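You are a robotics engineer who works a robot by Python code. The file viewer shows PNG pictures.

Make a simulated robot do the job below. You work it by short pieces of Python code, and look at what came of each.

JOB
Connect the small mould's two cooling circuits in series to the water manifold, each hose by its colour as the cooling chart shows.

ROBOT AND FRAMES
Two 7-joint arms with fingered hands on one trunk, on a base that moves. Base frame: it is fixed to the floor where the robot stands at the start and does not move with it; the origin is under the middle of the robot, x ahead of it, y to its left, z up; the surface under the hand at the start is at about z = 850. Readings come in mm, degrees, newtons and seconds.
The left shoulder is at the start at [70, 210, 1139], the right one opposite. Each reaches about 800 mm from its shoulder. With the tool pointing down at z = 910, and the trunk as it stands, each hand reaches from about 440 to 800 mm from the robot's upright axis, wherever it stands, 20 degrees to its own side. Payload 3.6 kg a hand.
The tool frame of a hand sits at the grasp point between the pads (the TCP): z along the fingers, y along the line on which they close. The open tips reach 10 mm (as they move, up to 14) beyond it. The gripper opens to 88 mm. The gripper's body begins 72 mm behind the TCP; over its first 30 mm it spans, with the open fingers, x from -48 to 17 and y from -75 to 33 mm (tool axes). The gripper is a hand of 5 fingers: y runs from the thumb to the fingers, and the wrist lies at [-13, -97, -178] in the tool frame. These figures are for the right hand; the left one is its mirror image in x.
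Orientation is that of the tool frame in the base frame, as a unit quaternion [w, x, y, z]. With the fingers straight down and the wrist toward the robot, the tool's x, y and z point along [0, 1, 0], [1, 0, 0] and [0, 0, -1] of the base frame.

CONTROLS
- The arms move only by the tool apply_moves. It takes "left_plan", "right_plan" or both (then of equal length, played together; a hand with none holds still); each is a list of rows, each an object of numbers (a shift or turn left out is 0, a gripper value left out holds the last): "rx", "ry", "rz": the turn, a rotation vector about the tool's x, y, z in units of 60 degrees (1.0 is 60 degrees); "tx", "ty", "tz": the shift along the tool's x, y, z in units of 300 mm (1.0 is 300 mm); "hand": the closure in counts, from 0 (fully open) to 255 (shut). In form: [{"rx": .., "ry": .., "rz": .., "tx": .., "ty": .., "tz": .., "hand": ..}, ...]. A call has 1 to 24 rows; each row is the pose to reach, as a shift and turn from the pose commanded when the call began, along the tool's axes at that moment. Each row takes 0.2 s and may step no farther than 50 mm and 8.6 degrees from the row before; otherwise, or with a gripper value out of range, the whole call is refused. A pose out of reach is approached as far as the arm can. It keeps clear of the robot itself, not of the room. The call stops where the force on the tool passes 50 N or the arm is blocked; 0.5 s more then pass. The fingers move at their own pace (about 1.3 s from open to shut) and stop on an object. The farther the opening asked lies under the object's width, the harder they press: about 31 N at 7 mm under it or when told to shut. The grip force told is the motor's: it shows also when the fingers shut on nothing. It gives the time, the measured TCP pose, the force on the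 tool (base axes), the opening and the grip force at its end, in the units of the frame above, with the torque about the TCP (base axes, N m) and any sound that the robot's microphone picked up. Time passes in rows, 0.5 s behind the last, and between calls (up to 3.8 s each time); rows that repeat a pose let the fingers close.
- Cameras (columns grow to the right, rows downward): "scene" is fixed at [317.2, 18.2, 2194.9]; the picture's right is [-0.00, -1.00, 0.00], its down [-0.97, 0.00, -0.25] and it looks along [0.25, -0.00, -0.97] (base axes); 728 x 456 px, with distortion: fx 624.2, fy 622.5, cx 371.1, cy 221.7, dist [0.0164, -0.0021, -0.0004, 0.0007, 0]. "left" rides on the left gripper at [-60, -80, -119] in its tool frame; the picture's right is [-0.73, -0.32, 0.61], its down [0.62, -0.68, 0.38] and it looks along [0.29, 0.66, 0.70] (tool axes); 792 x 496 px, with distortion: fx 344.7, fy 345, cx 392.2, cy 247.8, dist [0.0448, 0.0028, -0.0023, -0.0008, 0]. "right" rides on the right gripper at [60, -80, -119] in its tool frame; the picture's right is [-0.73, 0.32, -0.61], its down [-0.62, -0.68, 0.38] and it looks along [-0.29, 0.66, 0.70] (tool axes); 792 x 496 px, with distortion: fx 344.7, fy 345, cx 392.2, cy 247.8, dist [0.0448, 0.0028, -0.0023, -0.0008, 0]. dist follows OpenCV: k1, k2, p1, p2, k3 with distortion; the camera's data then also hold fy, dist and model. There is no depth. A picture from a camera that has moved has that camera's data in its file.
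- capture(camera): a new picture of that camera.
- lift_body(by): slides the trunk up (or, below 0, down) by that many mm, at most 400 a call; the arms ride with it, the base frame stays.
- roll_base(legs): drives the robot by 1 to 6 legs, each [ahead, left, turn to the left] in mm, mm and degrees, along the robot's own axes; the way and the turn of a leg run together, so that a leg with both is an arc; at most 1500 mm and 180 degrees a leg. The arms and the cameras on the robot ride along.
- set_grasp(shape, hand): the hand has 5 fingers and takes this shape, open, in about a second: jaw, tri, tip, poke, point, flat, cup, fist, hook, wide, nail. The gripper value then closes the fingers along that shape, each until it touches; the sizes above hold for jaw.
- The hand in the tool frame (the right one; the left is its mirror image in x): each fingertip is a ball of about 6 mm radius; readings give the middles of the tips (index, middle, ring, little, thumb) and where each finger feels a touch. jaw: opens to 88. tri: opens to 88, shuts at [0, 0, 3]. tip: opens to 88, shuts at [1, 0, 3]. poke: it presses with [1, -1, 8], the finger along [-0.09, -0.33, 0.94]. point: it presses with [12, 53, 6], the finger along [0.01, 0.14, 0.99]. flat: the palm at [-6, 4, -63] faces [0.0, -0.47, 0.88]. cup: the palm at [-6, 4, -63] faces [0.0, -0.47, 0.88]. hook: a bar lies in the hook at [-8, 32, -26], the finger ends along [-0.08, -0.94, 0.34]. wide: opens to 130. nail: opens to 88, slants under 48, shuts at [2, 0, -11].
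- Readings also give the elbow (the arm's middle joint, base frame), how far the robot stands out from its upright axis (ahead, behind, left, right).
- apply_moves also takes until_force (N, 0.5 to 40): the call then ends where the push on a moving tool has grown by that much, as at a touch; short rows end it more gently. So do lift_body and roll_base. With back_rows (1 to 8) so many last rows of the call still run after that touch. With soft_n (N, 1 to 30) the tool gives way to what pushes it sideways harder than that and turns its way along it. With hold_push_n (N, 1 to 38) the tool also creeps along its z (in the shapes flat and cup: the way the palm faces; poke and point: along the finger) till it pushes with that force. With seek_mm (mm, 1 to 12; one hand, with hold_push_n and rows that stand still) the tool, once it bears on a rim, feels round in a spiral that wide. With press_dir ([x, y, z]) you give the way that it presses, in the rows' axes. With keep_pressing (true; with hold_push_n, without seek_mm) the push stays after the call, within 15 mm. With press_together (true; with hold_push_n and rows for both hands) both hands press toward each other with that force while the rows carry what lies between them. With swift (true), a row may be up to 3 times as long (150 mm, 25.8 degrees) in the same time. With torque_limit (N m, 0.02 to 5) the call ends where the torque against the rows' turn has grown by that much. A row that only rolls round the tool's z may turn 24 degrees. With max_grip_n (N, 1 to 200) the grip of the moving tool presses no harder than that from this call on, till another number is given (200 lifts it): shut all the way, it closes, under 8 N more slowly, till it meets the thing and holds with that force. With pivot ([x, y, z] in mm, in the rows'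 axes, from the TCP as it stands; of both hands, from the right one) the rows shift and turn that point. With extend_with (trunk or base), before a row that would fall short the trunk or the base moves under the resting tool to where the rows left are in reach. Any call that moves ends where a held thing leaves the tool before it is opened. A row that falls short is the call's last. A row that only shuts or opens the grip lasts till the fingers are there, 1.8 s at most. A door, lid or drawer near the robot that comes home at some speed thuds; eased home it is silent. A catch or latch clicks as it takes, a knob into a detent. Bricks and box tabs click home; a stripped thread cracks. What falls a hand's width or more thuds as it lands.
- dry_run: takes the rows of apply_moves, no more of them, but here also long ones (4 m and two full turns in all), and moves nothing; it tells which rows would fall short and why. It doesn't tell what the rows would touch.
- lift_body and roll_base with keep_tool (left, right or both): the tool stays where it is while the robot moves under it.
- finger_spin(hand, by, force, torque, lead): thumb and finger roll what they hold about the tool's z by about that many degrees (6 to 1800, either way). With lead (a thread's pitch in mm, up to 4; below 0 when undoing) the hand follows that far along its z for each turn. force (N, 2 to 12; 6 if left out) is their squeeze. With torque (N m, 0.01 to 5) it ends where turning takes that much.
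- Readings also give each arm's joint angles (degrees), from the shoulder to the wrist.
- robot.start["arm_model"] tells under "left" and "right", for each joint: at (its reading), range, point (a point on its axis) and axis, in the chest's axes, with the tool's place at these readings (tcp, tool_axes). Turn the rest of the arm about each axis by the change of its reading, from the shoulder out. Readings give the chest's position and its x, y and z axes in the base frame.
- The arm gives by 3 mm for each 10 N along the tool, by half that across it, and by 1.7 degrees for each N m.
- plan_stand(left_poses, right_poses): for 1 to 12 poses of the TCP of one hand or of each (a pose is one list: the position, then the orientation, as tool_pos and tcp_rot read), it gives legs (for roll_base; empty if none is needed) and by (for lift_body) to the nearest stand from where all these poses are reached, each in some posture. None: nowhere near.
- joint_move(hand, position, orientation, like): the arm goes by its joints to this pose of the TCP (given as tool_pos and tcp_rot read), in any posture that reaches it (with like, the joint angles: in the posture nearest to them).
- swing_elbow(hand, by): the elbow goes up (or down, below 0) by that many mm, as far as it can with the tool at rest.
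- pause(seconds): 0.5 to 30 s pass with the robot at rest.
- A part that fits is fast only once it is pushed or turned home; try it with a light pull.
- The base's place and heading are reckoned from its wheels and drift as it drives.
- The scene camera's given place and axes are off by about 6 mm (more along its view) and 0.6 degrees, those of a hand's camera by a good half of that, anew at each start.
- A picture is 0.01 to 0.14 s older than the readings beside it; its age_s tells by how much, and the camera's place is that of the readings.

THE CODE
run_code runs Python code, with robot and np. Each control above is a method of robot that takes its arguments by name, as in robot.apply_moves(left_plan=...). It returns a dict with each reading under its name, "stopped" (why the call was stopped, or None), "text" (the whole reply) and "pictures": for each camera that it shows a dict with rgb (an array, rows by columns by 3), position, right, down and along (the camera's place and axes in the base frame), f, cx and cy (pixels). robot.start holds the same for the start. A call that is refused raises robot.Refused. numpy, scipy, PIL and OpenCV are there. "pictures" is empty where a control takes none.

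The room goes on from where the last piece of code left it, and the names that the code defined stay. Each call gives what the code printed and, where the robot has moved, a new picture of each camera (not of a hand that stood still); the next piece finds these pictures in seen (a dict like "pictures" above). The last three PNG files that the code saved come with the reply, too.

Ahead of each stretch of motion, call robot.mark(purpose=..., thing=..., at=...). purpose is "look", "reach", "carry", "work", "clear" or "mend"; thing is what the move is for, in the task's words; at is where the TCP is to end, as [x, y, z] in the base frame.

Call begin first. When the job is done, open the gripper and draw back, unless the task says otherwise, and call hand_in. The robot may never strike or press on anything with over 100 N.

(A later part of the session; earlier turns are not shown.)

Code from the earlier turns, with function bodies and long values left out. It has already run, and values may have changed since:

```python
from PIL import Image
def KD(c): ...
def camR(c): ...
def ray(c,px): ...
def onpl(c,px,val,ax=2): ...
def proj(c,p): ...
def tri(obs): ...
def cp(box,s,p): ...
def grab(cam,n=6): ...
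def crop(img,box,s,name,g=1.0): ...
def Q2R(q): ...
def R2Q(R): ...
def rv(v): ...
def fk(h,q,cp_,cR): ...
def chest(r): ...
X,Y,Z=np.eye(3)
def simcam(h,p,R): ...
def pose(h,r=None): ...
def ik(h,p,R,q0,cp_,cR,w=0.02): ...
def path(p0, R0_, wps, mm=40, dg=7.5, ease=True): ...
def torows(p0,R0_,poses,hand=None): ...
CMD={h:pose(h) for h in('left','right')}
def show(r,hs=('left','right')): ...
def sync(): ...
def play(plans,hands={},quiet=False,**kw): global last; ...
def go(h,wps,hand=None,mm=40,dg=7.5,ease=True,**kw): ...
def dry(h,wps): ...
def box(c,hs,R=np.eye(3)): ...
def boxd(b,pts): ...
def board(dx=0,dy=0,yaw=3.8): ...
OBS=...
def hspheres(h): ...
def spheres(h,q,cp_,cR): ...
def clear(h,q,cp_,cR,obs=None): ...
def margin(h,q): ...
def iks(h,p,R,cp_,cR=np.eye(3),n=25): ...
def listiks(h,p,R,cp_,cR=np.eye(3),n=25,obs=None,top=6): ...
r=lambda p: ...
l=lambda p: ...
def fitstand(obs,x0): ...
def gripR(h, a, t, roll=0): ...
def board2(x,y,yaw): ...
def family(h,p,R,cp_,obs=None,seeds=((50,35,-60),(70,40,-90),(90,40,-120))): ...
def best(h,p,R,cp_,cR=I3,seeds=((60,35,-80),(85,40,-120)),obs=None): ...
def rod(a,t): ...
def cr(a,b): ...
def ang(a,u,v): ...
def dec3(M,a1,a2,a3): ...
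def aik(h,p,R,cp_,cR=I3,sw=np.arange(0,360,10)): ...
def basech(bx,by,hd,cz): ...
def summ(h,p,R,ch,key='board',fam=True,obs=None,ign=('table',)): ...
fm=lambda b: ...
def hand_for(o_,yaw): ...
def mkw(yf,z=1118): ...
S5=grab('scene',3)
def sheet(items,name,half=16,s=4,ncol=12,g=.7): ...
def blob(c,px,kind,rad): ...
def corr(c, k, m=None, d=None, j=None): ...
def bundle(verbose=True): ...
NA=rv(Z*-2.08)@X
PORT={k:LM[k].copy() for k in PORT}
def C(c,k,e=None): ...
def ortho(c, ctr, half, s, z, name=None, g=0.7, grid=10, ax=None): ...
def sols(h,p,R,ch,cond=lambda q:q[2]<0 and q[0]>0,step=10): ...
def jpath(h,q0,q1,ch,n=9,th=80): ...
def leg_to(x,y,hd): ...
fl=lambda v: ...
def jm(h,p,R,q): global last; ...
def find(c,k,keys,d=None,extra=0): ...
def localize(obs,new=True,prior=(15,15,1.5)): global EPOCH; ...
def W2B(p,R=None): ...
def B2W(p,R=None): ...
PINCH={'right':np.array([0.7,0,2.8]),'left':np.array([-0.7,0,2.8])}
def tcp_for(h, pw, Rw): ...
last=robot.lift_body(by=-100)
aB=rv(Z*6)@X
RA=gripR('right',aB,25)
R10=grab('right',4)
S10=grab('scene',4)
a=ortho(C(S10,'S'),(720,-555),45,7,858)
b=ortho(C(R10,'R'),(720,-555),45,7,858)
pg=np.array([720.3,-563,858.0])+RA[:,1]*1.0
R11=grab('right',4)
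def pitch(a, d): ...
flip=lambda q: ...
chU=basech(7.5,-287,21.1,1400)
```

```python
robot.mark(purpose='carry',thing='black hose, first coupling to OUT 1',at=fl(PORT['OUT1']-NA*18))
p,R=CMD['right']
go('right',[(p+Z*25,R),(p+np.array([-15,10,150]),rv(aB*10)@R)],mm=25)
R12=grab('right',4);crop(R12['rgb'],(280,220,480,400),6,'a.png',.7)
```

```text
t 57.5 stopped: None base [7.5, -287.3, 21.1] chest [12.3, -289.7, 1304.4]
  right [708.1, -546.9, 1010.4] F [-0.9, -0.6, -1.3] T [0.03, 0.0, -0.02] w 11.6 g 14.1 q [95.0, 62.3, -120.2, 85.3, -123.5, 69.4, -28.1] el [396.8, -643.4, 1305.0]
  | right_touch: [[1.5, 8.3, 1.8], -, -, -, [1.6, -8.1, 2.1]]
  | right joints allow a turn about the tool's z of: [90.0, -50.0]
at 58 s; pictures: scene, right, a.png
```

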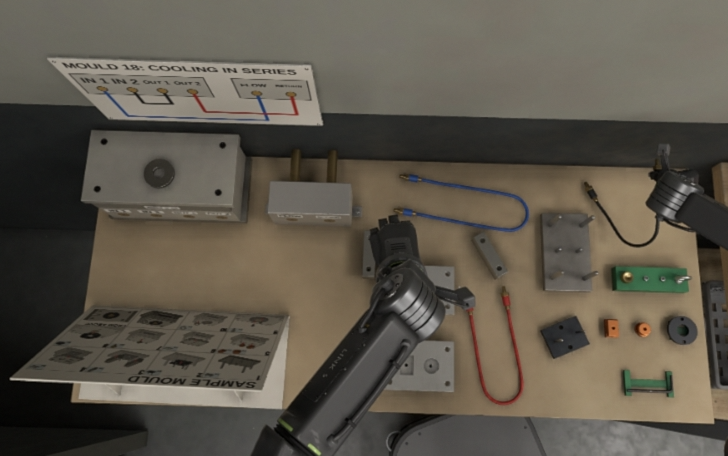

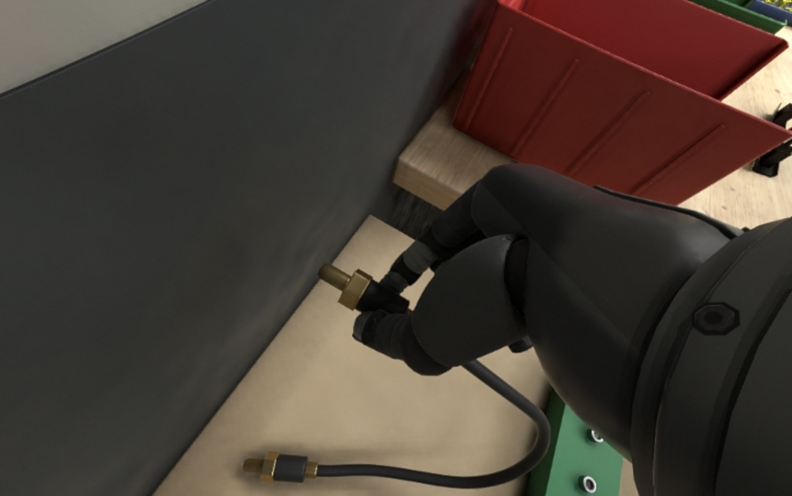

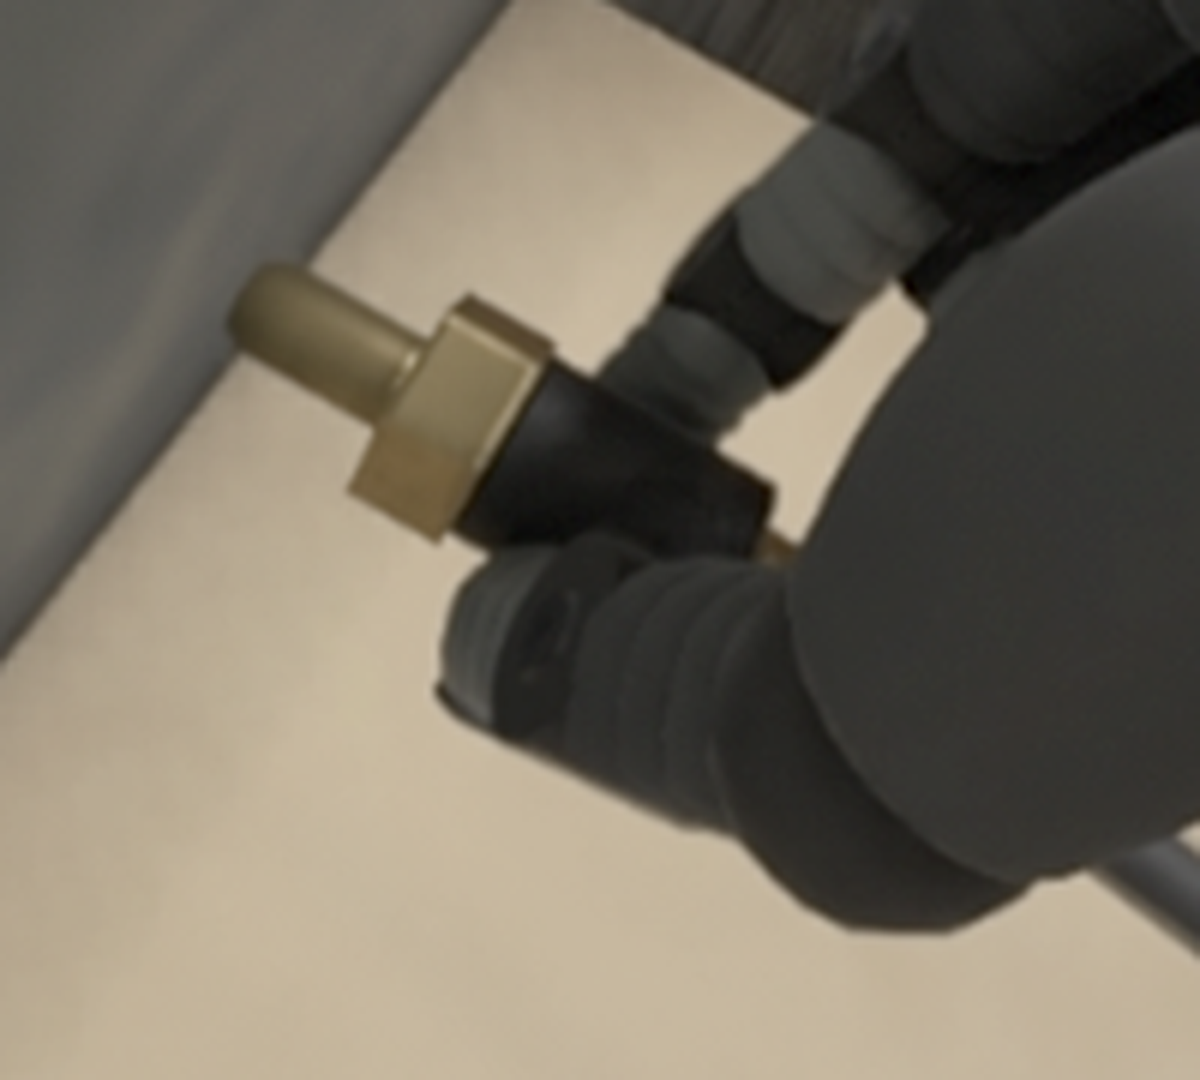

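```python
last=robot.lift_body(by=95);sync()
Rc=gripR('right',pitch(rv(Z*12)@X,15),25,45)
wp=[(np.array([712,-525,1210.]),gripR('right',pitch(rv(Z*9)@X,8),25,28)),(np.array([690,-500,1320.]),Rc)]
dry('right',wp)
go('right',wp,mm=30)
R13=grab('right',3);S13=grab('scene',3);L13=grab('left',3);crop(R13['rgb'],(280,220,480,400),6,'a.png',.7)
```

```text
every row is in reach
right fingertips at the last pose, as now bent (base frame): [[698.0, -506.0, 1313.0], [664.0, -535.0, 1344.0], [650.0, -537.0, 1340.0], [639.0, -538.0, 1338.0], [690.0, -491.0, 1329.0]]
t 63.0 stopped: None base [7.5, -287.3, 21.1] chest [11.5, -290.5, 1398.1]
  right [690.9, -499.8, 1320.9] F [0.1, 0.4, -0.3] T [-0.02, 0.0, -0.01] w 11.1 g 30.3 q [111.7, 81.5, -101.1, 96.9, -95.2, 66.0, -48.4] el [324.9, -718.1, 1423.6]
  | right_touch: [[0.9, 7.4, 2.3], -, -, -, [-0.4, -7.1, 1.7]]
  | right joints allow a turn about the tool's z of: [60.0, -180.0]
at 64 s; pictures: scene, right, left, a.png
```

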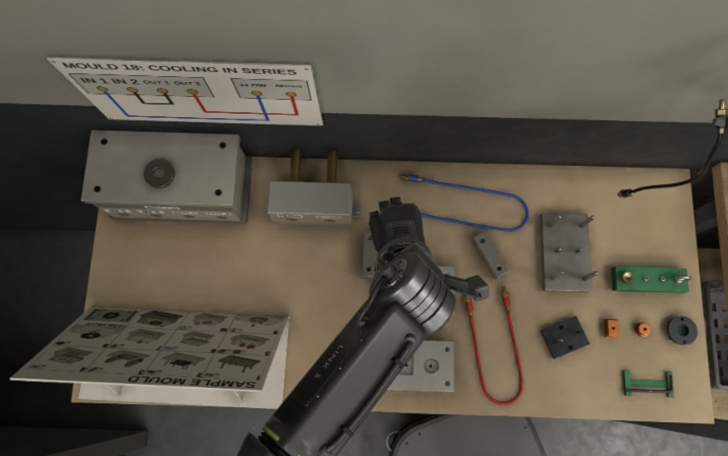

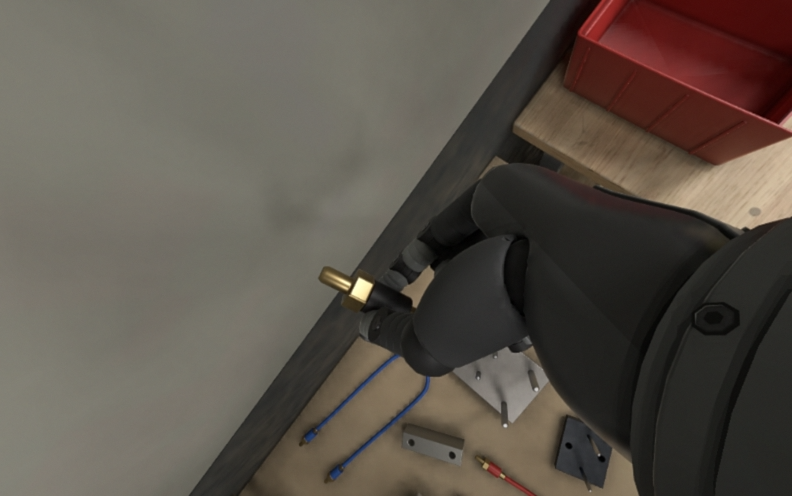

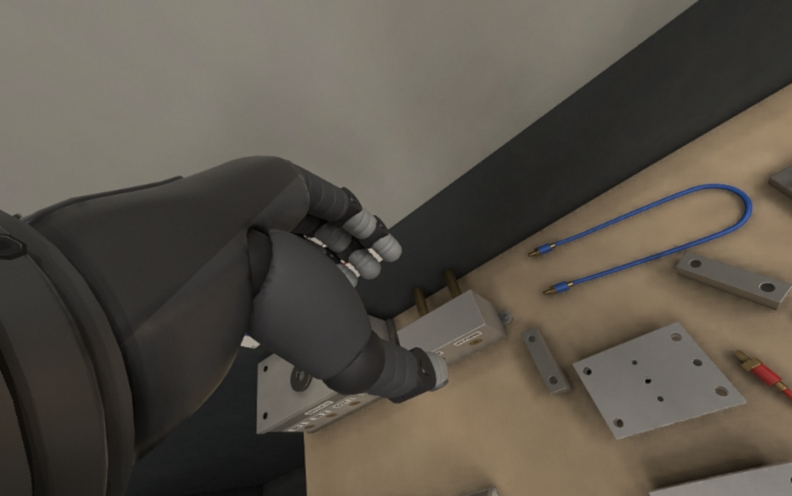

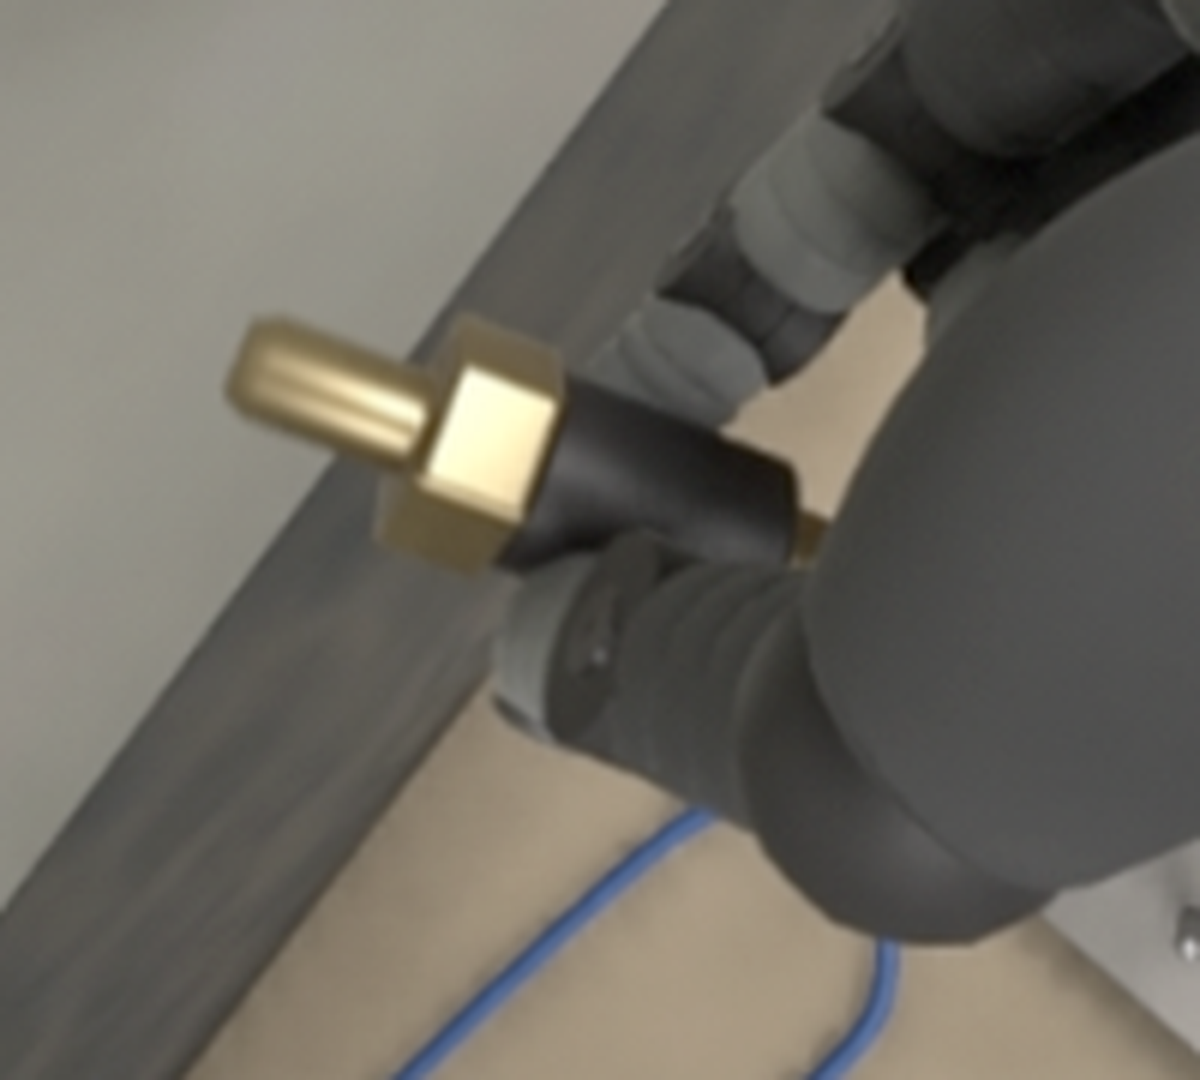

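```python
print([onpl(C(S13,'S'),(620,194),z) for z in(960,1000,1040)])
last=robot.roll_base(legs=[leg_to(5,226,21.1)]);show(last);sync()
R14=grab('right',3);S14=grab('scene',3);L14=grab('left',3)
```

```text
[array([ 684.4, -494.6,  960. ]), array([ 672.5, -478. , 1000. ]), array([ 660.6, -461.4, 1040. ])]
t 68.5 stopped: stopped in leg 1: the held thing left the tool; the commanded pose is now the measured one base [7.5, -287.3, 21.1] chest [11.4, -290.6, 1398.1]
  left [496.9, -28.7, 1368.3] F [0.6, -0.2, 0.4] T [0.01, 0.0, 0.01] w 49.5 g 0.1 q [131.2, 30.8, -116.6, 100.6, 94.2, -57.4, 54.6] el [150.7, 133.5, 1572.0]
  right [690.8, -499.9, 1321.0] F [-1.0, 0.2, 0.3] T [0.0, -0.02, 0.01] w 0.0 g 31.1 q [111.7, 81.4, -101.1, 96.8, -95.2, 66.1, -48.5] el [320.5, -714.9, 1419.9]
  | heard: thud, thud
  | stopped in leg 1: the held thing left the tool; the commanded pose is now the measured one
at 69 s; pictures: scene, right
```

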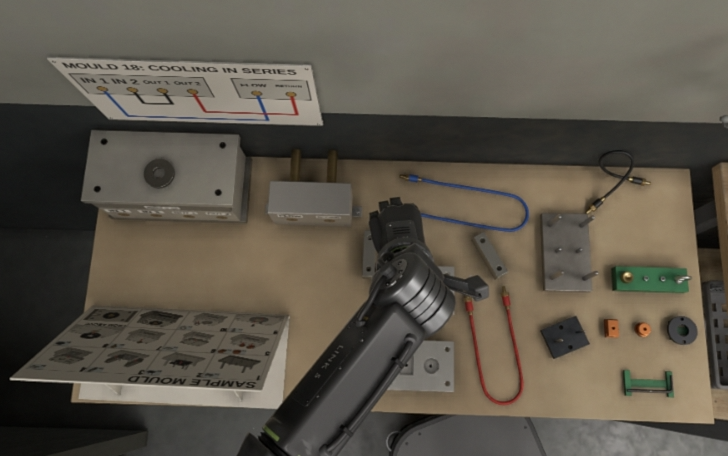

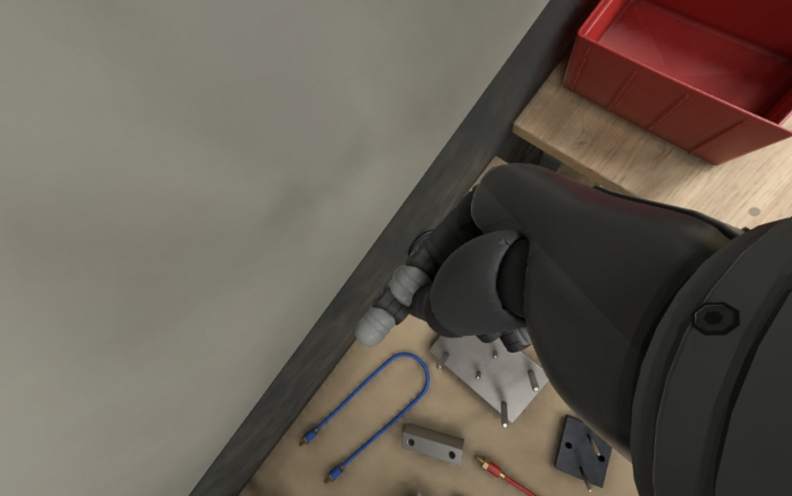

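```python
print(last['right_fingertips'])
S14=grab('scene',10)
ortho(C(S14,'S'),(730,-520),110,6,858,'a.png',grid=20);crop(S14['rgb'],(530,130,700,300),7,'b.png',.6)
a=ortho(C(S14,'S'),(520,-520),200,3,858,grid=50);b=ortho(C(S5,'S'),(520,-520),200,3,858,grid=50);Image.fromarray(np.hstack([a,b])).save('c.png')
```

```text
[[5.9, -18.6, -6.7], [-8.1, 0.8, -42.2], [-21.5, -5.4, -52.6], [-29.7, -6.4, -57.5], [-3.5, 12.2, -4.8]]
at 72 s; pictures: a.png, b.png
```

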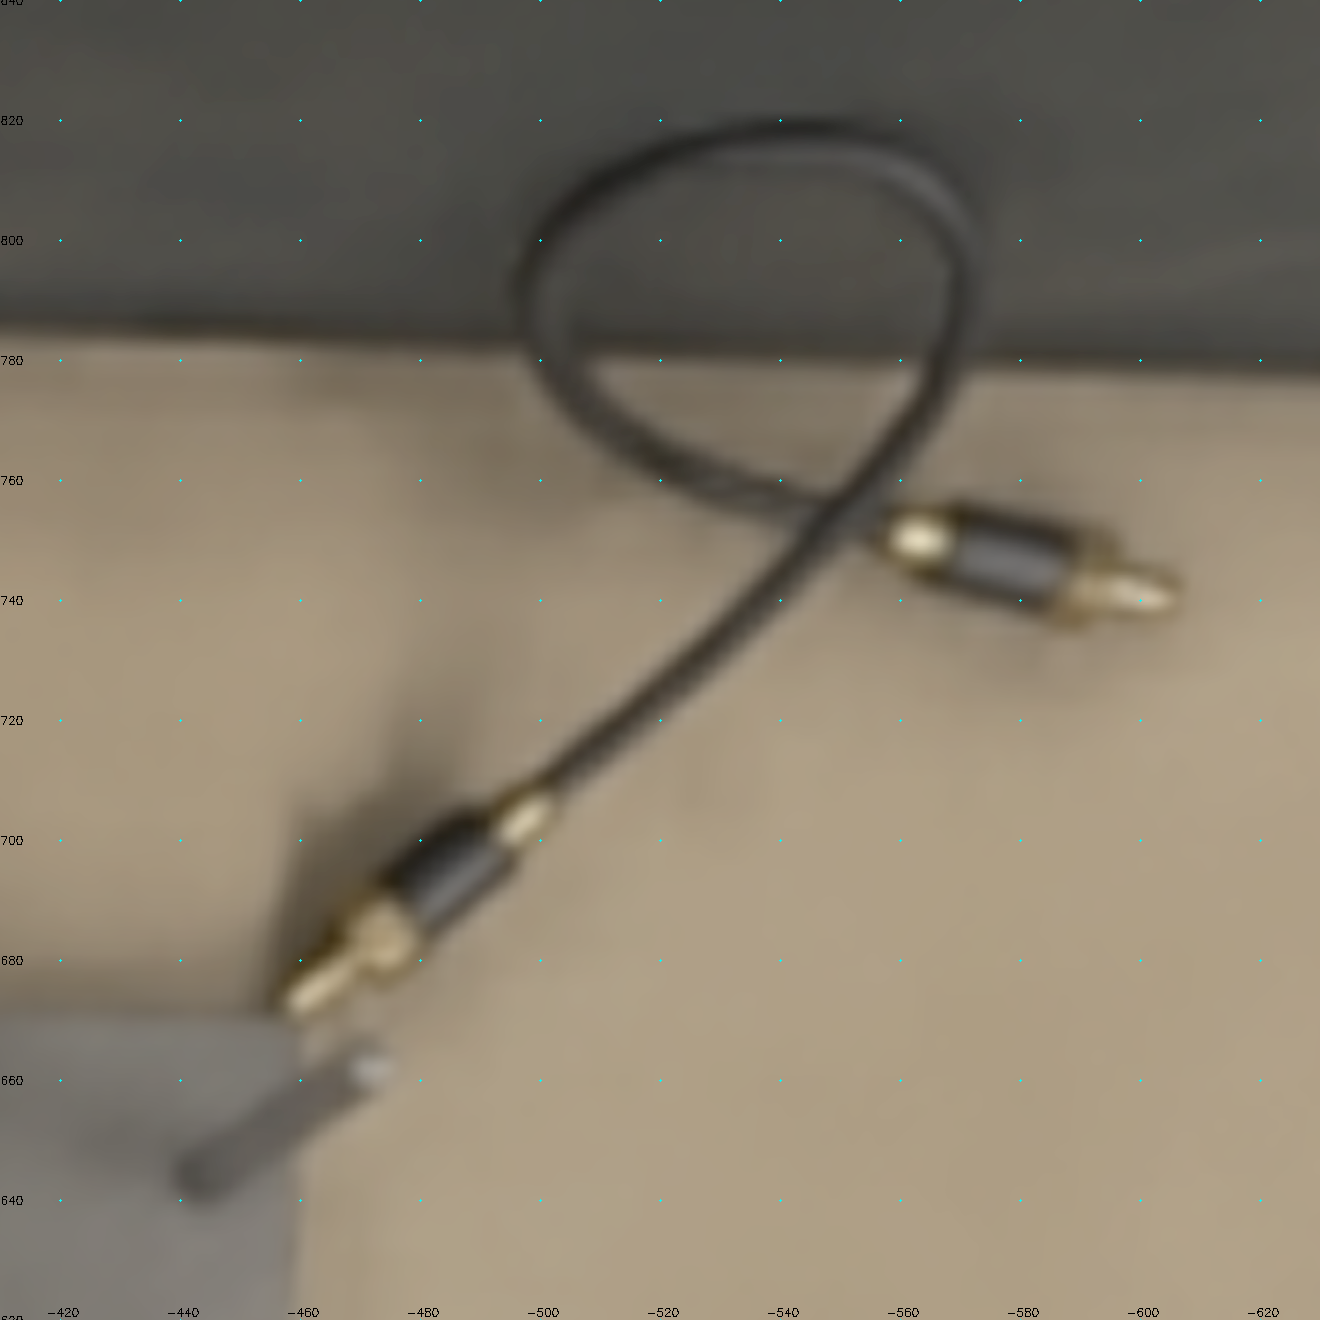

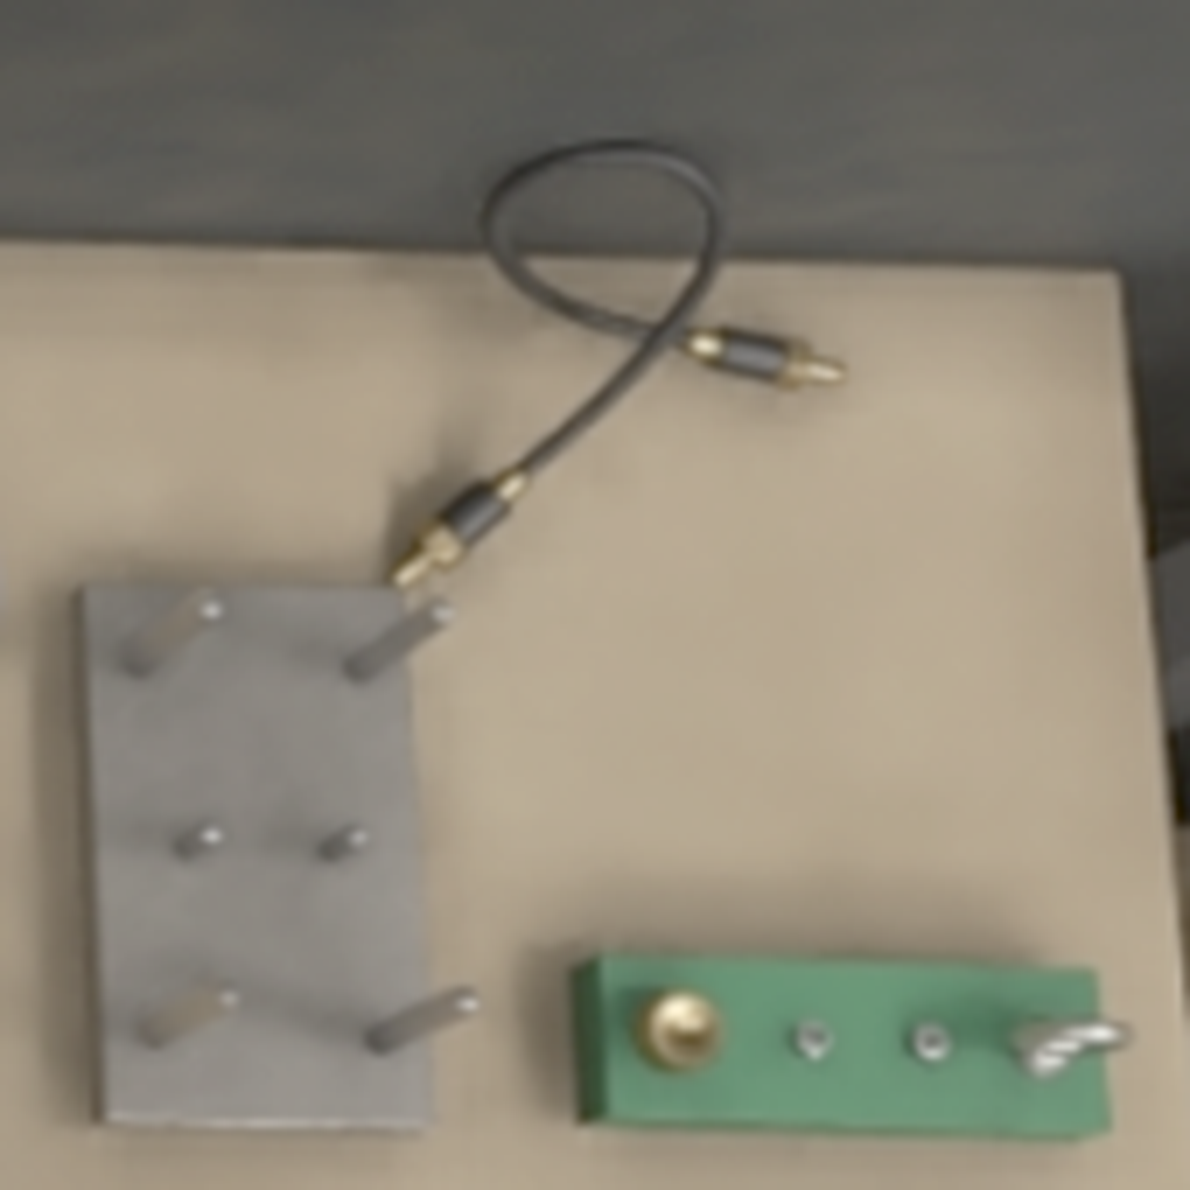

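```python
robot.mark(purpose='mend',thing='black hose, first coupling',at=[695,-486,862])
last=robot.set_grasp(shape='tri',hand='right');print(last['right_fingertips'],last['right_width']);sync()
OBS['wall']=box((910,0,1200),(100,2000,1200),rv(Z*-2.08))
a1=rv(Z*129)@X;p1=np.array([695,-486,859.])
for cz in(1250,1300):
  ch=basech(7.5,-287,21.1,cz)
  for tt in(10,20):
    for q in sols('right',p1,gripR('right',a1,tt),ch,lambda q:q[2]<0 and q[0]>0,20): print(cz,tt,q.round(0),round(margin('right',q)),{k:v for k,v in clear('right',q,*ch).items() if v[0]<60})
print('wall',[B2W(onpl(corr(R10,'R'),p,850)) for p in((389,173),(80,495))])
```

```text
[[6.9, 45.1, 4.2], [-7.6, 44.5, 4.2], [-21.0, -6.0, -48.1], [-29.7, -6.7, -53.3], [-0.7, -44.8, 3.4]] 79.9
1250 10 [ 49.  57. -64.  55. 110. -42. -38.] 39 {'table': (22, 'hand'), 'wall': (41, 'hand'), 'pins': (33, 'hand')}
1250 10 [ 49.  57. -64.  55. -70.  42. 142.] 30 {'table': (22, 'hand'), 'wall': (41, 'hand'), 'pins': (33, 'hand'), 'green': (59, 'cam')}
1250 10 [ 37.  51. -37.  55.  91. -52. -36.] 29 {'table': (22, 'hand'), 'wall': (41, 'hand'), 'pins': (33, 'hand')}
1250 10 [ 37.  51. -37.  55. -89.  52. 144.] 28 {'table': (22, 'hand'), 'wall': (41, 'hand'), 'pins': (33, 'hand'), 'green': (59, 'cam')}
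1250 10 [ 32.  43. -15.  55.  74. -61. -37.] 20 {'table': (22, 'hand'), 'wall': (41, 'hand'), 'pins': (33, 'hand')}
1250 10 [  32.   43.  -15.   55. -106.   61.  143.] 20 {'table': (22, 'hand'), 'wall': (41, 'hand'), 'pins': (33, 'hand'), 'green': (59, 'cam')}
1250 10 [  81.   55. -127.   55.  -15.   30.  119.] 20 {'table': (22, 'hand'), 'wall': (41, 'hand'), 'pins': (33, 'hand'), 'green': (59, 'cam')}
1250 10 [ 66.  58. -96.  55. 134. -34. -46.] 30 {'table': (22, 'hand'), 'wall': (41, 'hand'), 'pins': (33, 'hand')}
1250 10 [ 66.  58. -96.  55. -46.  34. 134.] 38 {'table': (22, 'hand'), 'wall': (41, 'hand'), 'pins': (33, 'hand'), 'green': (59, 'cam')}
1250 20 [ 51.  50. -60.  39. 120. -55. -48.] 26 {'table': (18, 'hand'), 'wall': (35, 'hand'), 'pins': (41, 'hand')}
1250 20 [ 51.  50. -60.  39. -60.  55. 132.] 26 {'table': (18, 'hand'), 'wall': (35, 'hand'), 'pins': (41, 'hand')}
1250 20 [ 43.  46. -35.  39.  99. -61. -45.] 20 {'table': (18, 'hand'), 'wall': (35, 'hand'), 'pins': (41, 'hand')}
1250 20 [ 43.  46. -35.  39. -81.  61. 135.] 20 {'table': (18, 'hand'), 'wall': (35, 'hand'), 'pins': (41, 'hand')}
1250 20 [ 40.  40. -14.  39.  80. -68. -45.] 13 {'table': (18, 'hand'), 'wall': (35, 'hand'), 'pins': (41, 'hand')}
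1250 20 [  40.   40.  -14.   39. -100.   68.  135.] 13 {'table': (18, 'hand'), 'wall': (35, 'hand'), 'pins': (41, 'hand')}
1250 20 [  79.   47. -138.   39.   11.   46.  109.] 9 {'table': (18, 'hand'), 'wall': (35, 'hand'), 'pins': (41, 'hand')}
1250 20 [  71.   51. -113.   39.  -14.   46.  118.] 34 {'table': (18, 'hand'), 'wall': (36, 'hand'), 'pins': (41, 'hand')}
1250 20 [ 60.  52. -86.  39. 142. -49. -54.] 22 {'table': (18, 'hand'), 'wall': (35, 'hand'), 'pins': (41, 'hand')}
1250 20 [ 60.  52. -86.  39. -38.  49. 126.] 32 {'table': (18, 'hand'), 'wall': (36, 'hand'), 'pins': (41, 'hand')}
1300 10 [ 45.  49. -58.  42. 111. -43. -49.] 38 {'table': (22, 'hand'), 'wall': (41, 'hand'), 'pins': (33, 'hand')}
1300 10 [ 45.  49. -58.  42. -69.  43. 131.] 38 {'table': (22, 'hand'), 'wall': (41, 'hand'), 'pins': (33, 'hand'), 'green': (59, 'cam')}
1300 10 [ 38.  44. -34.  42.  91. -50. -47.] 31 {'table': (22, 'hand'), 'wall': (41, 'hand'), 'pins': (33, 'hand')}
1300 10 [ 38.  44. -34.  42. -89.  50. 133.] 31 {'table': (22, 'hand'), 'wall': (41, 'hand'), 'pins': (33, 'hand'), 'green': (59, 'cam')}
1300 10 [ 34.  37. -13.  42.  73. -57. -48.] 24 {'table': (22, 'hand'), 'wall': (41, 'hand'), 'pins': (33, 'hand')}
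1300 10 [  34.   37.  -13.   42. -107.   57.  132.] 24 {'table': (22, 'hand'), 'wall': (41, 'hand'), 'pins': (33, 'hand'), 'green': (59, 'cam')}
1300 10 [  74.   46. -137.   42.   12.   33.  101.] 10 {'table': (22, 'hand'), 'wall': (41, 'hand'), 'pins': (33, 'hand'), 'green': (59, 'cam')}
1300 10 [  66.   50. -111.   42.  162.  -33.  -66.] 2 {'table': (22, 'hand'), 'wall': (41, 'hand'), 'pins': (33, 'hand')}
1300 10 [  66.   50. -111.   42.  -18.   33.  114.] 36 {'table': (22, 'hand'), 'wall': (41, 'hand'), 'pins': (33, 'hand'), 'green': (59, 'cam')}
1300 10 [ 55.  51. -84.  42. 135. -37. -55.] 29 {'table': (22, 'hand'), 'wall': (41, 'hand'), 'pins': (33, 'hand')}
1300 10 [ 55.  51. -84.  42. -45.  37. 125.] 40 {'table': (22, 'hand'), 'wall': (41, 'hand'), 'pins': (33, 'hand'), 'green': (59, 'cam')}
wall [array([ 771.1, -700.3,  850. ]), array([ 780.1, -466.1,  850. ])]
at 73 s; pictures: scene, right
```

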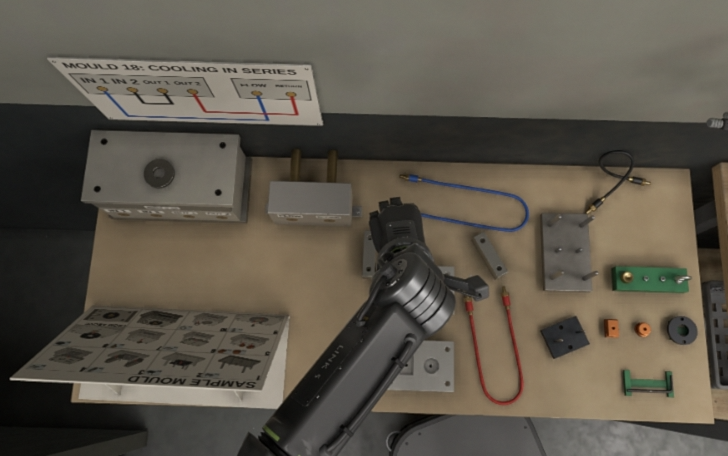

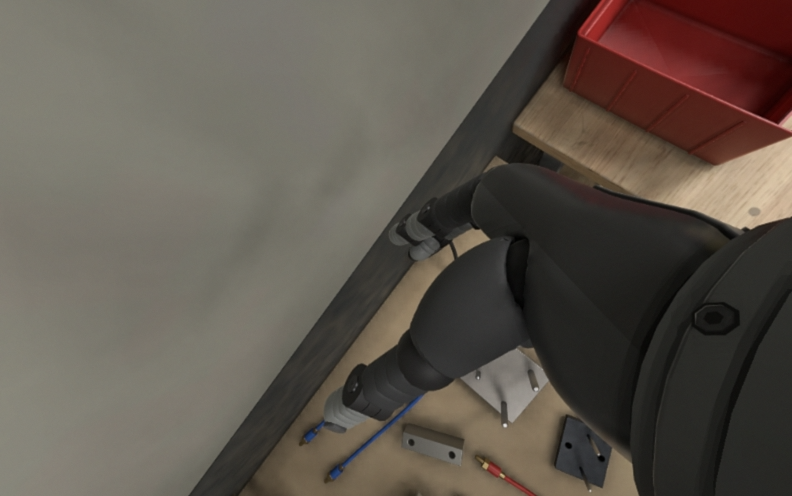

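```python
PINCH={'right':np.array([-0.3,0,3.6]),'left':np.array([0.3,0,3.6])}
last=robot.lift_body(by=-100);sync()
R1g=gripR('right',a1,15)
wp=[tcp_for('right',(665,-510,1080),gripR('right',rv(Z*85)@X,18,12)),tcp_for('right',p1+np.array([0,0,85]),R1g)]
d=robot.dry_run(right_plan=torows(*CMD['right'],wp))['text'];print(d)
q=np.array(last['right_joint angles']);ch=chest(last)
for pp,RR in path(*CMD['right'],wp)[::3]:
    q,e=ik('right',pp,RR,q,*ch);print(q.round(0),round(e),{k:v for k,v in clear('right',q,*ch).items() if v[0]<60})
if 'every row' in d:
    go('right',wp,hand=130)
    R15=grab('right',4);S15=grab('scene',4)
    print(last['right_fingertips'])
    a=ortho(C(S14,'S'),(700,-490),50,7,858);b=ortho(C(R15,'R'),(700,-490),50,7,858);Image.fromarray(np.hstack([a,b])).save('b.png')
```

```text
right hand would fall short: row 2 (row 2: joint 7 at its end (1 is at the shoulder); short by 69.0 mm and 23.0 degrees; another posture of the arm reaches the last pose; with extend_with the robot looks for a place from which the rows are in reach)
right fingertips at the last pose, as now bent (base frame): [[732.0, -443.0, 947.0], [741.0, -454.0, 942.0], [716.0, -509.0, 987.0], [721.0, -517.0, 990.0], [660.0, -512.0, 946.0]]
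[ 110.   81. -101.   96.  -95.   65.  -53.] 0 {}
[ 107.   81. -103.   94.  -93.   61.  -78.] 0 {}
[ 104.   80. -105.   91.  -92.   57. -102.] 0 {}
[ 101.   78. -107.   89.  -92.   54. -124.] 0 {}
[  93.   74. -107.   83.  -84.   43. -152.] 0 {'wall': (57, 'hand')}
[  62.   69.  -77.   78.  -90.   39. -171.] 27 {'wall': (51, 'hand')}
at 75 s; pictures: scene, right, left
```

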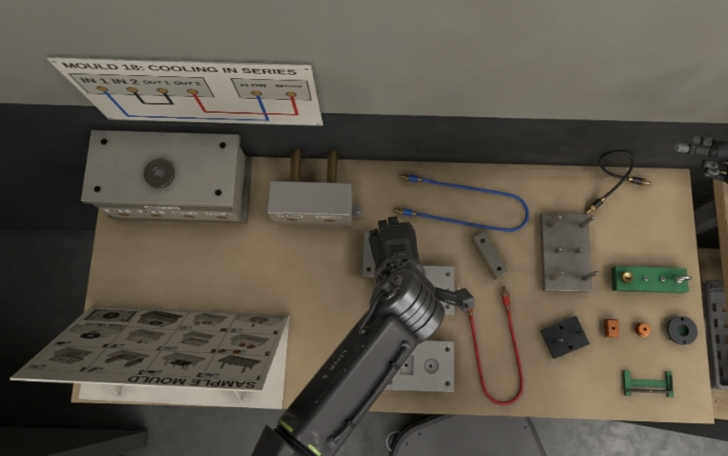

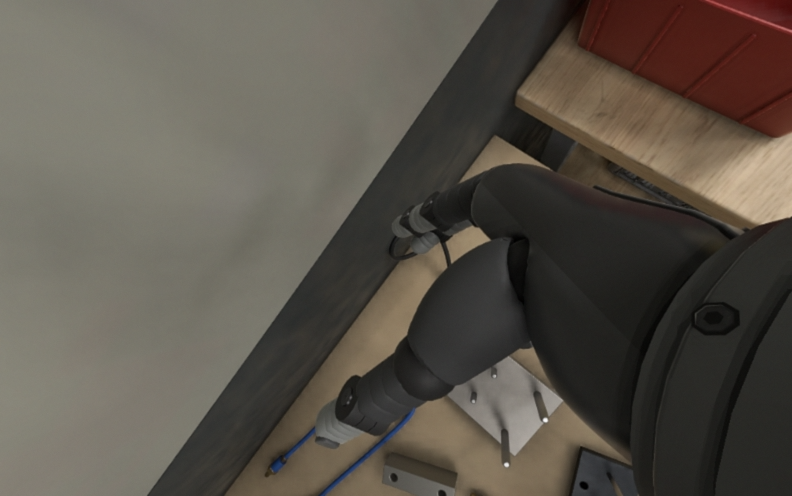

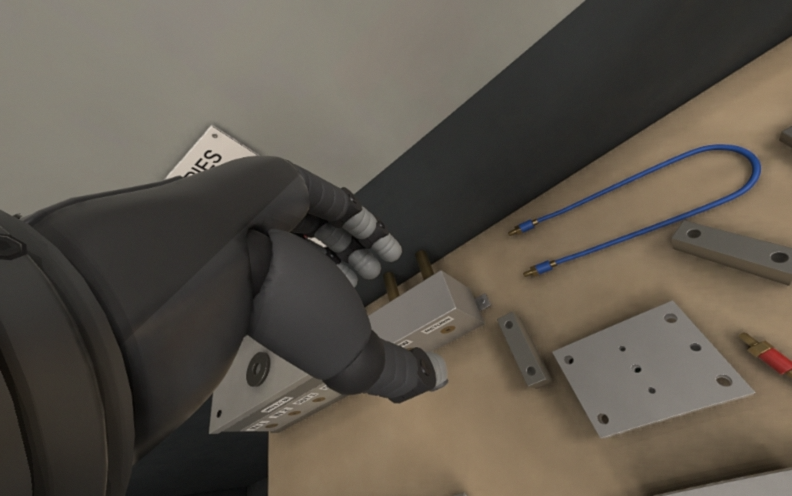

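```python
norm_=lambda q:q[5]<0 and q[2]<0 and q[0]>0 and q[6]>-100
def scan(h,p,R,ch,cond,keys=('board',),step=6):
    b=None
    for q in sols(h,p,R,ch,cond,step):
        cl=clear(h,q,*ch);c=min(cl[k][0] for k in keys);m=margin(h,q);sc=min(m*4,c)
        if b is None or sc>b[0]:b=(sc,m,c,q,cl)
    return b
for b in((5,226,21),(40,240,12),(60,290,0),(60,260,6)):
    for ro in(35,50,65):
        s=''
        for cz in(1300,1350,1395):
            r_=scan('right',PORT['OUT1']-NA*17,gripR('right',NA,17,ro),basech(*b,cz),norm_)
            s+=' | '+('---' if r_ is None else f'm{r_[1]:.0f} c{r_[2]} {r_[3].round(0).astype(int).tolist()} mo{r_[4]["mould"]}')
        print(b,ro,s)
```

```text
(5, 226, 21) 35  | m9 c51 [65, 1, -80, 36, 53, -72, 163] mo(12, 'hand') | --- | ---
(5, 226, 21) 50  | m12 c52 [52, 9, -56, 53, 40, -68, 160] mo(12, 'hand') | m15 c56 [53, 5, -61, 39, 44, -58, 157] mo(12, 'hand') | ---
(5, 226, 21) 65  | m15 c58 [46, 15, -52, 59, 47, -56, 157] mo(4, 'cam') | m18 c72 [49, 13, -64, 46, 57, -44, 154] mo(4, 'cam') | m22 c90 [62, 2, -124, 24, 130, -23, 133] mo(4, 'cam')
(40, 240, 12) 35  | m8 c54 [64, -7, -82, 38, 51, -73, 164] mo(12, 'hand') | --- | ---
(40, 240, 12) 50  | m11 c52 [51, 1, -59, 54, 37, -70, 160] mo(12, 'hand') | m15 c57 [51, -3, -64, 40, 40, -59, 157] mo(12, 'hand') | ---
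(40, 240, 12) 65  | m15 c56 [45, 7, -56, 60, 44, -57, 157] mo(4, 'cam') | m17 c72 [48, 5, -67, 48, 53, -45, 155] mo(4, 'cam') | m21 c85 [55, -2, -96, 28, 88, -29, 144] mo(4, 'cam')
(60, 290, 0) 35  | m9 c44 [64, -14, -88, 39, 54, -71, 161] mo(12, 'hand') | --- | ---
(60, 290, 0) 50  | m12 c51 [57, -3, -77, 53, 50, -64, 160] mo(12, 'hand') | m15 c63 [57, -8, -86, 39, 58, -53, 157] mo(12, 'hand') | ---
(60, 290, 0) 65  | m16 c60 [52, 4, -73, 59, 56, -52, 156] mo(4, 'cam') | m20 c75 [56, 0, -89, 46, 70, -39, 152] mo(4, 'cam') | m12 c65 [53, -11, -93, 22, 89, -32, 132] mo(4, 'cam')
(60, 260, 6) 35  | m7 c57 [64, -10, -87, 42, 53, -73, 165] mo(12, 'hand') | m3 c65 [60, -20, -88, 19, 54, -62, 157] mo(12, 'hand') | ---
(60, 260, 6) 50  | m11 c53 [51, -1, -64, 56, 39, -70, 161] mo(12, 'hand') | m14 c59 [51, -5, -69, 44, 42, -59, 158] mo(12, 'hand') | m9 c79 [55, -14, -90, 20, 65, -44, 151] mo(12, 'hand')
(60, 260, 6) 65  | m15 c56 [46, 5, -61, 62, 45, -57, 157] mo(4, 'cam') | m17 c72 [48, 3, -71, 50, 54, -45, 155] mo(4, 'cam') | m19 c82 [52, -4, -89, 32, 76, -32, 146] mo(4, 'cam')
at 75 s; pictures: none, as the robot has not moved
```

```python
ch=chest(last);R1g=gripR('right',a1,18)
pH,RH=tcp_for('right',p1+np.array([-10,0,90]),R1g)
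L=sols('right',pH,RH,ch,lambda q:q[5]<0 and q[2]<0 and q[4]>0,5);qH=max(L,key=lambda q:margin('right',q));print(qH,margin('right',qH))
jpath('right',np.array(last['right_joint angles']),qH,ch,13,110)
```

```text
[ 64.1  60.6 -84.8  56.2 130.  -45.5 -40.7] 34.01365650434411
   [ 688. -500. 1223.] [ 322. -715. 1321.] {'wall': (99, 'hand')}
   [ 686. -450. 1231.] [ 330. -710. 1319.] {'wall': (95, 'cam')}
   [ 696. -417. 1254.] [ 339. -704. 1316.] {'wall': (81, 'cam')}
   [ 718. -406. 1279.] [ 347. -697. 1312.] {'wall': (66, 'cam')}
   [ 751. -417. 1295.] [ 354. -691. 1307.] {'wall': (54, 'hand')}
   [ 789. -445. 1291.] [ 361. -685. 1300.] {'wall': (24, 'hand')}
   [ 821. -482. 1263.] [ 368. -678. 1292.] {'wall': (-11, 'hand')}
   [ 840. -519. 1213.] [ 374. -672. 1284.] {'wall': (-37, 'hand')}
   [ 839. -546. 1146.] [ 379. -665. 1274.] {'wall': (-50, 'hand')}
   [ 818. -556. 1075.] [ 383. -659. 1263.] {'wall': (-44, 'hand')}
   [ 780. -546. 1013.] [ 386. -653. 1251.] {'wall': (-23, 'hand')}
   [ 733. -518.  970.] [ 388. -647. 1238.] {'wall': (9, 'hand'), 'pins': (100, 'hand')}
   [ 689. -480.  952.] [ 388. -641. 1225.] {'wall': (43, 'hand'), 'pins': (55, 'hand')}
at 75 s; pictures: none, as the robot has not moved
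```

```python
q0=np.array(last['right_joint angles'])
def minclr(h,qa,qb,ch,n=14,keys=None):
    m=(999,)
    for t in np.linspace(0,1,n):
        cl=clear(h,qa+(qb-qa)*t,*ch)
        for k,v in cl.items():
            if (keys is None or k in keys) and v[0]<m[0]:m=(v[0],k,v[1],round(t,2))
    return m
def dev(h,qa,qb,ch):
    T=np.array([fk(h,qa+(qb-qa)*t,*ch)[2] for t in np.linspace(0,1,15)]);u=T[-1]-T[0];u/=np.linalg.norm(u);d=T-T[0]
    return round(np.linalg.norm(d-np.outer(d@u,u),axis=1).max()),round(np.linalg.norm(np.diff(T,axis=0),axis=1).sum())
for qm in([95,85,-100,112,110,-45,-20],[90,80,-100,105,110,-55,-20],[95,85,-105,110,90,-55,-20],[85,80,-100,105,120,-60,-25]):
    qm=np.array(qm,float);print(qm,fk('right',qm,*ch)[2].round(0),minclr('right',q0,qm,ch),dev('right',q0,qm,ch),minclr('right',qm,qH,ch),dev('right',qm,qH,ch))
```

```text
[  95.   85. -100.  112.  110.  -45.  -20.] [ 550. -409. 1112.] (90, 'wall', 'hand', np.float64(0.69)) (163, 560) (43, 'wall', 'hand', np.float64(1.0)) (26, 232)
[  90.   80. -100.  105.  110.  -55.  -20.] [ 540. -430. 1064.] (62, 'wall', 'hand', np.float64(0.69)) (147, 616) (43, 'wall', 'hand', np.float64(1.0)) (20, 198)
[  95.   85. -105.  110.   90.  -55.  -20.] [ 560. -489. 1052.] (71, 'wall', 'hand', np.float64(0.69)) (127, 581) (43, 'wall', 'hand', np.float64(1.0)) (13, 166)
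[  85.   80. -100.  105.  120.  -60.  -25.] [ 489. -428. 1044.] (64, 'wall', 'hand', np.float64(0.62)) (141, 666) (43, 'wall', 'hand', np.float64(1.0)) (20, 230)
at 75 s; pictures: none, as the robot has not moved
```

```python
qm=np.array([95,85,-100,112,110,-45,-20.]);_,_,tp,tR=fk('right',qm,*ch)
jm('right',tp,tR,qm)
d=robot.dry_run(right_plan=torows(*CMD['right'],[(pH,RH)]))['text'];print(d)
if 'every row' in d:
    go('right',[(pH,RH)],hand=120)
    R15=grab('right',4);S15=grab('scene',4)
    print(last['right_fingertips'])
    a=ortho(C(S14,'S'),(700,-490),50,7,858);b=ortho(C(R15,'R'),(700,-490),50,7,858);Image.fromarray(np.hstack([a,b])).save('b.png')
```

```text
t 79.2 stopped: None base [7.5, -287.3, 21.1] chest [10.7, -289.8, 1296.6]
  right [549.9, -407.9, 1113.1] F [1.3, -0.5, 0.6] T [0.01, -0.03, -0.03] w 82.2 g 0.0 q [95.8, 85.4, -100.0, 112.9, 109.6, -45.6, -19.0] el [308.7, -723.8, 1298.3]
every row is in reach
right fingertips at the last pose, as now bent (base frame): [[721.0, -443.0, 953.0], [731.0, -453.0, 947.0], [706.0, -511.0, 991.0], [712.0, -519.0, 993.0], [649.0, -513.0, 952.0]]
t 81.3 stopped: None base [7.5, -287.3, 21.1] chest [11.0, -289.9, 1296.6]
  right [687.3, -479.0, 953.2] F [0.4, 0.5, 0.5] T [0.0, -0.01, 0.03] w 47.1 g 0.0 q [71.1, 61.8, -96.6, 58.5, 137.3, -42.5, -42.6] el [387.9, -639.6, 1236.8]
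  | right joints allow a turn about the tool's z of: [20.0, -20.0]
[[6.9, 28.7, 2.9], [-7.5, 28.5, 2.6], [-21.0, -6.5, -46.7], [-30.0, -6.8, -52.1], [-0.9, -29.7, 4.1]]
at 81 s; pictures: scene, right, b.png
```

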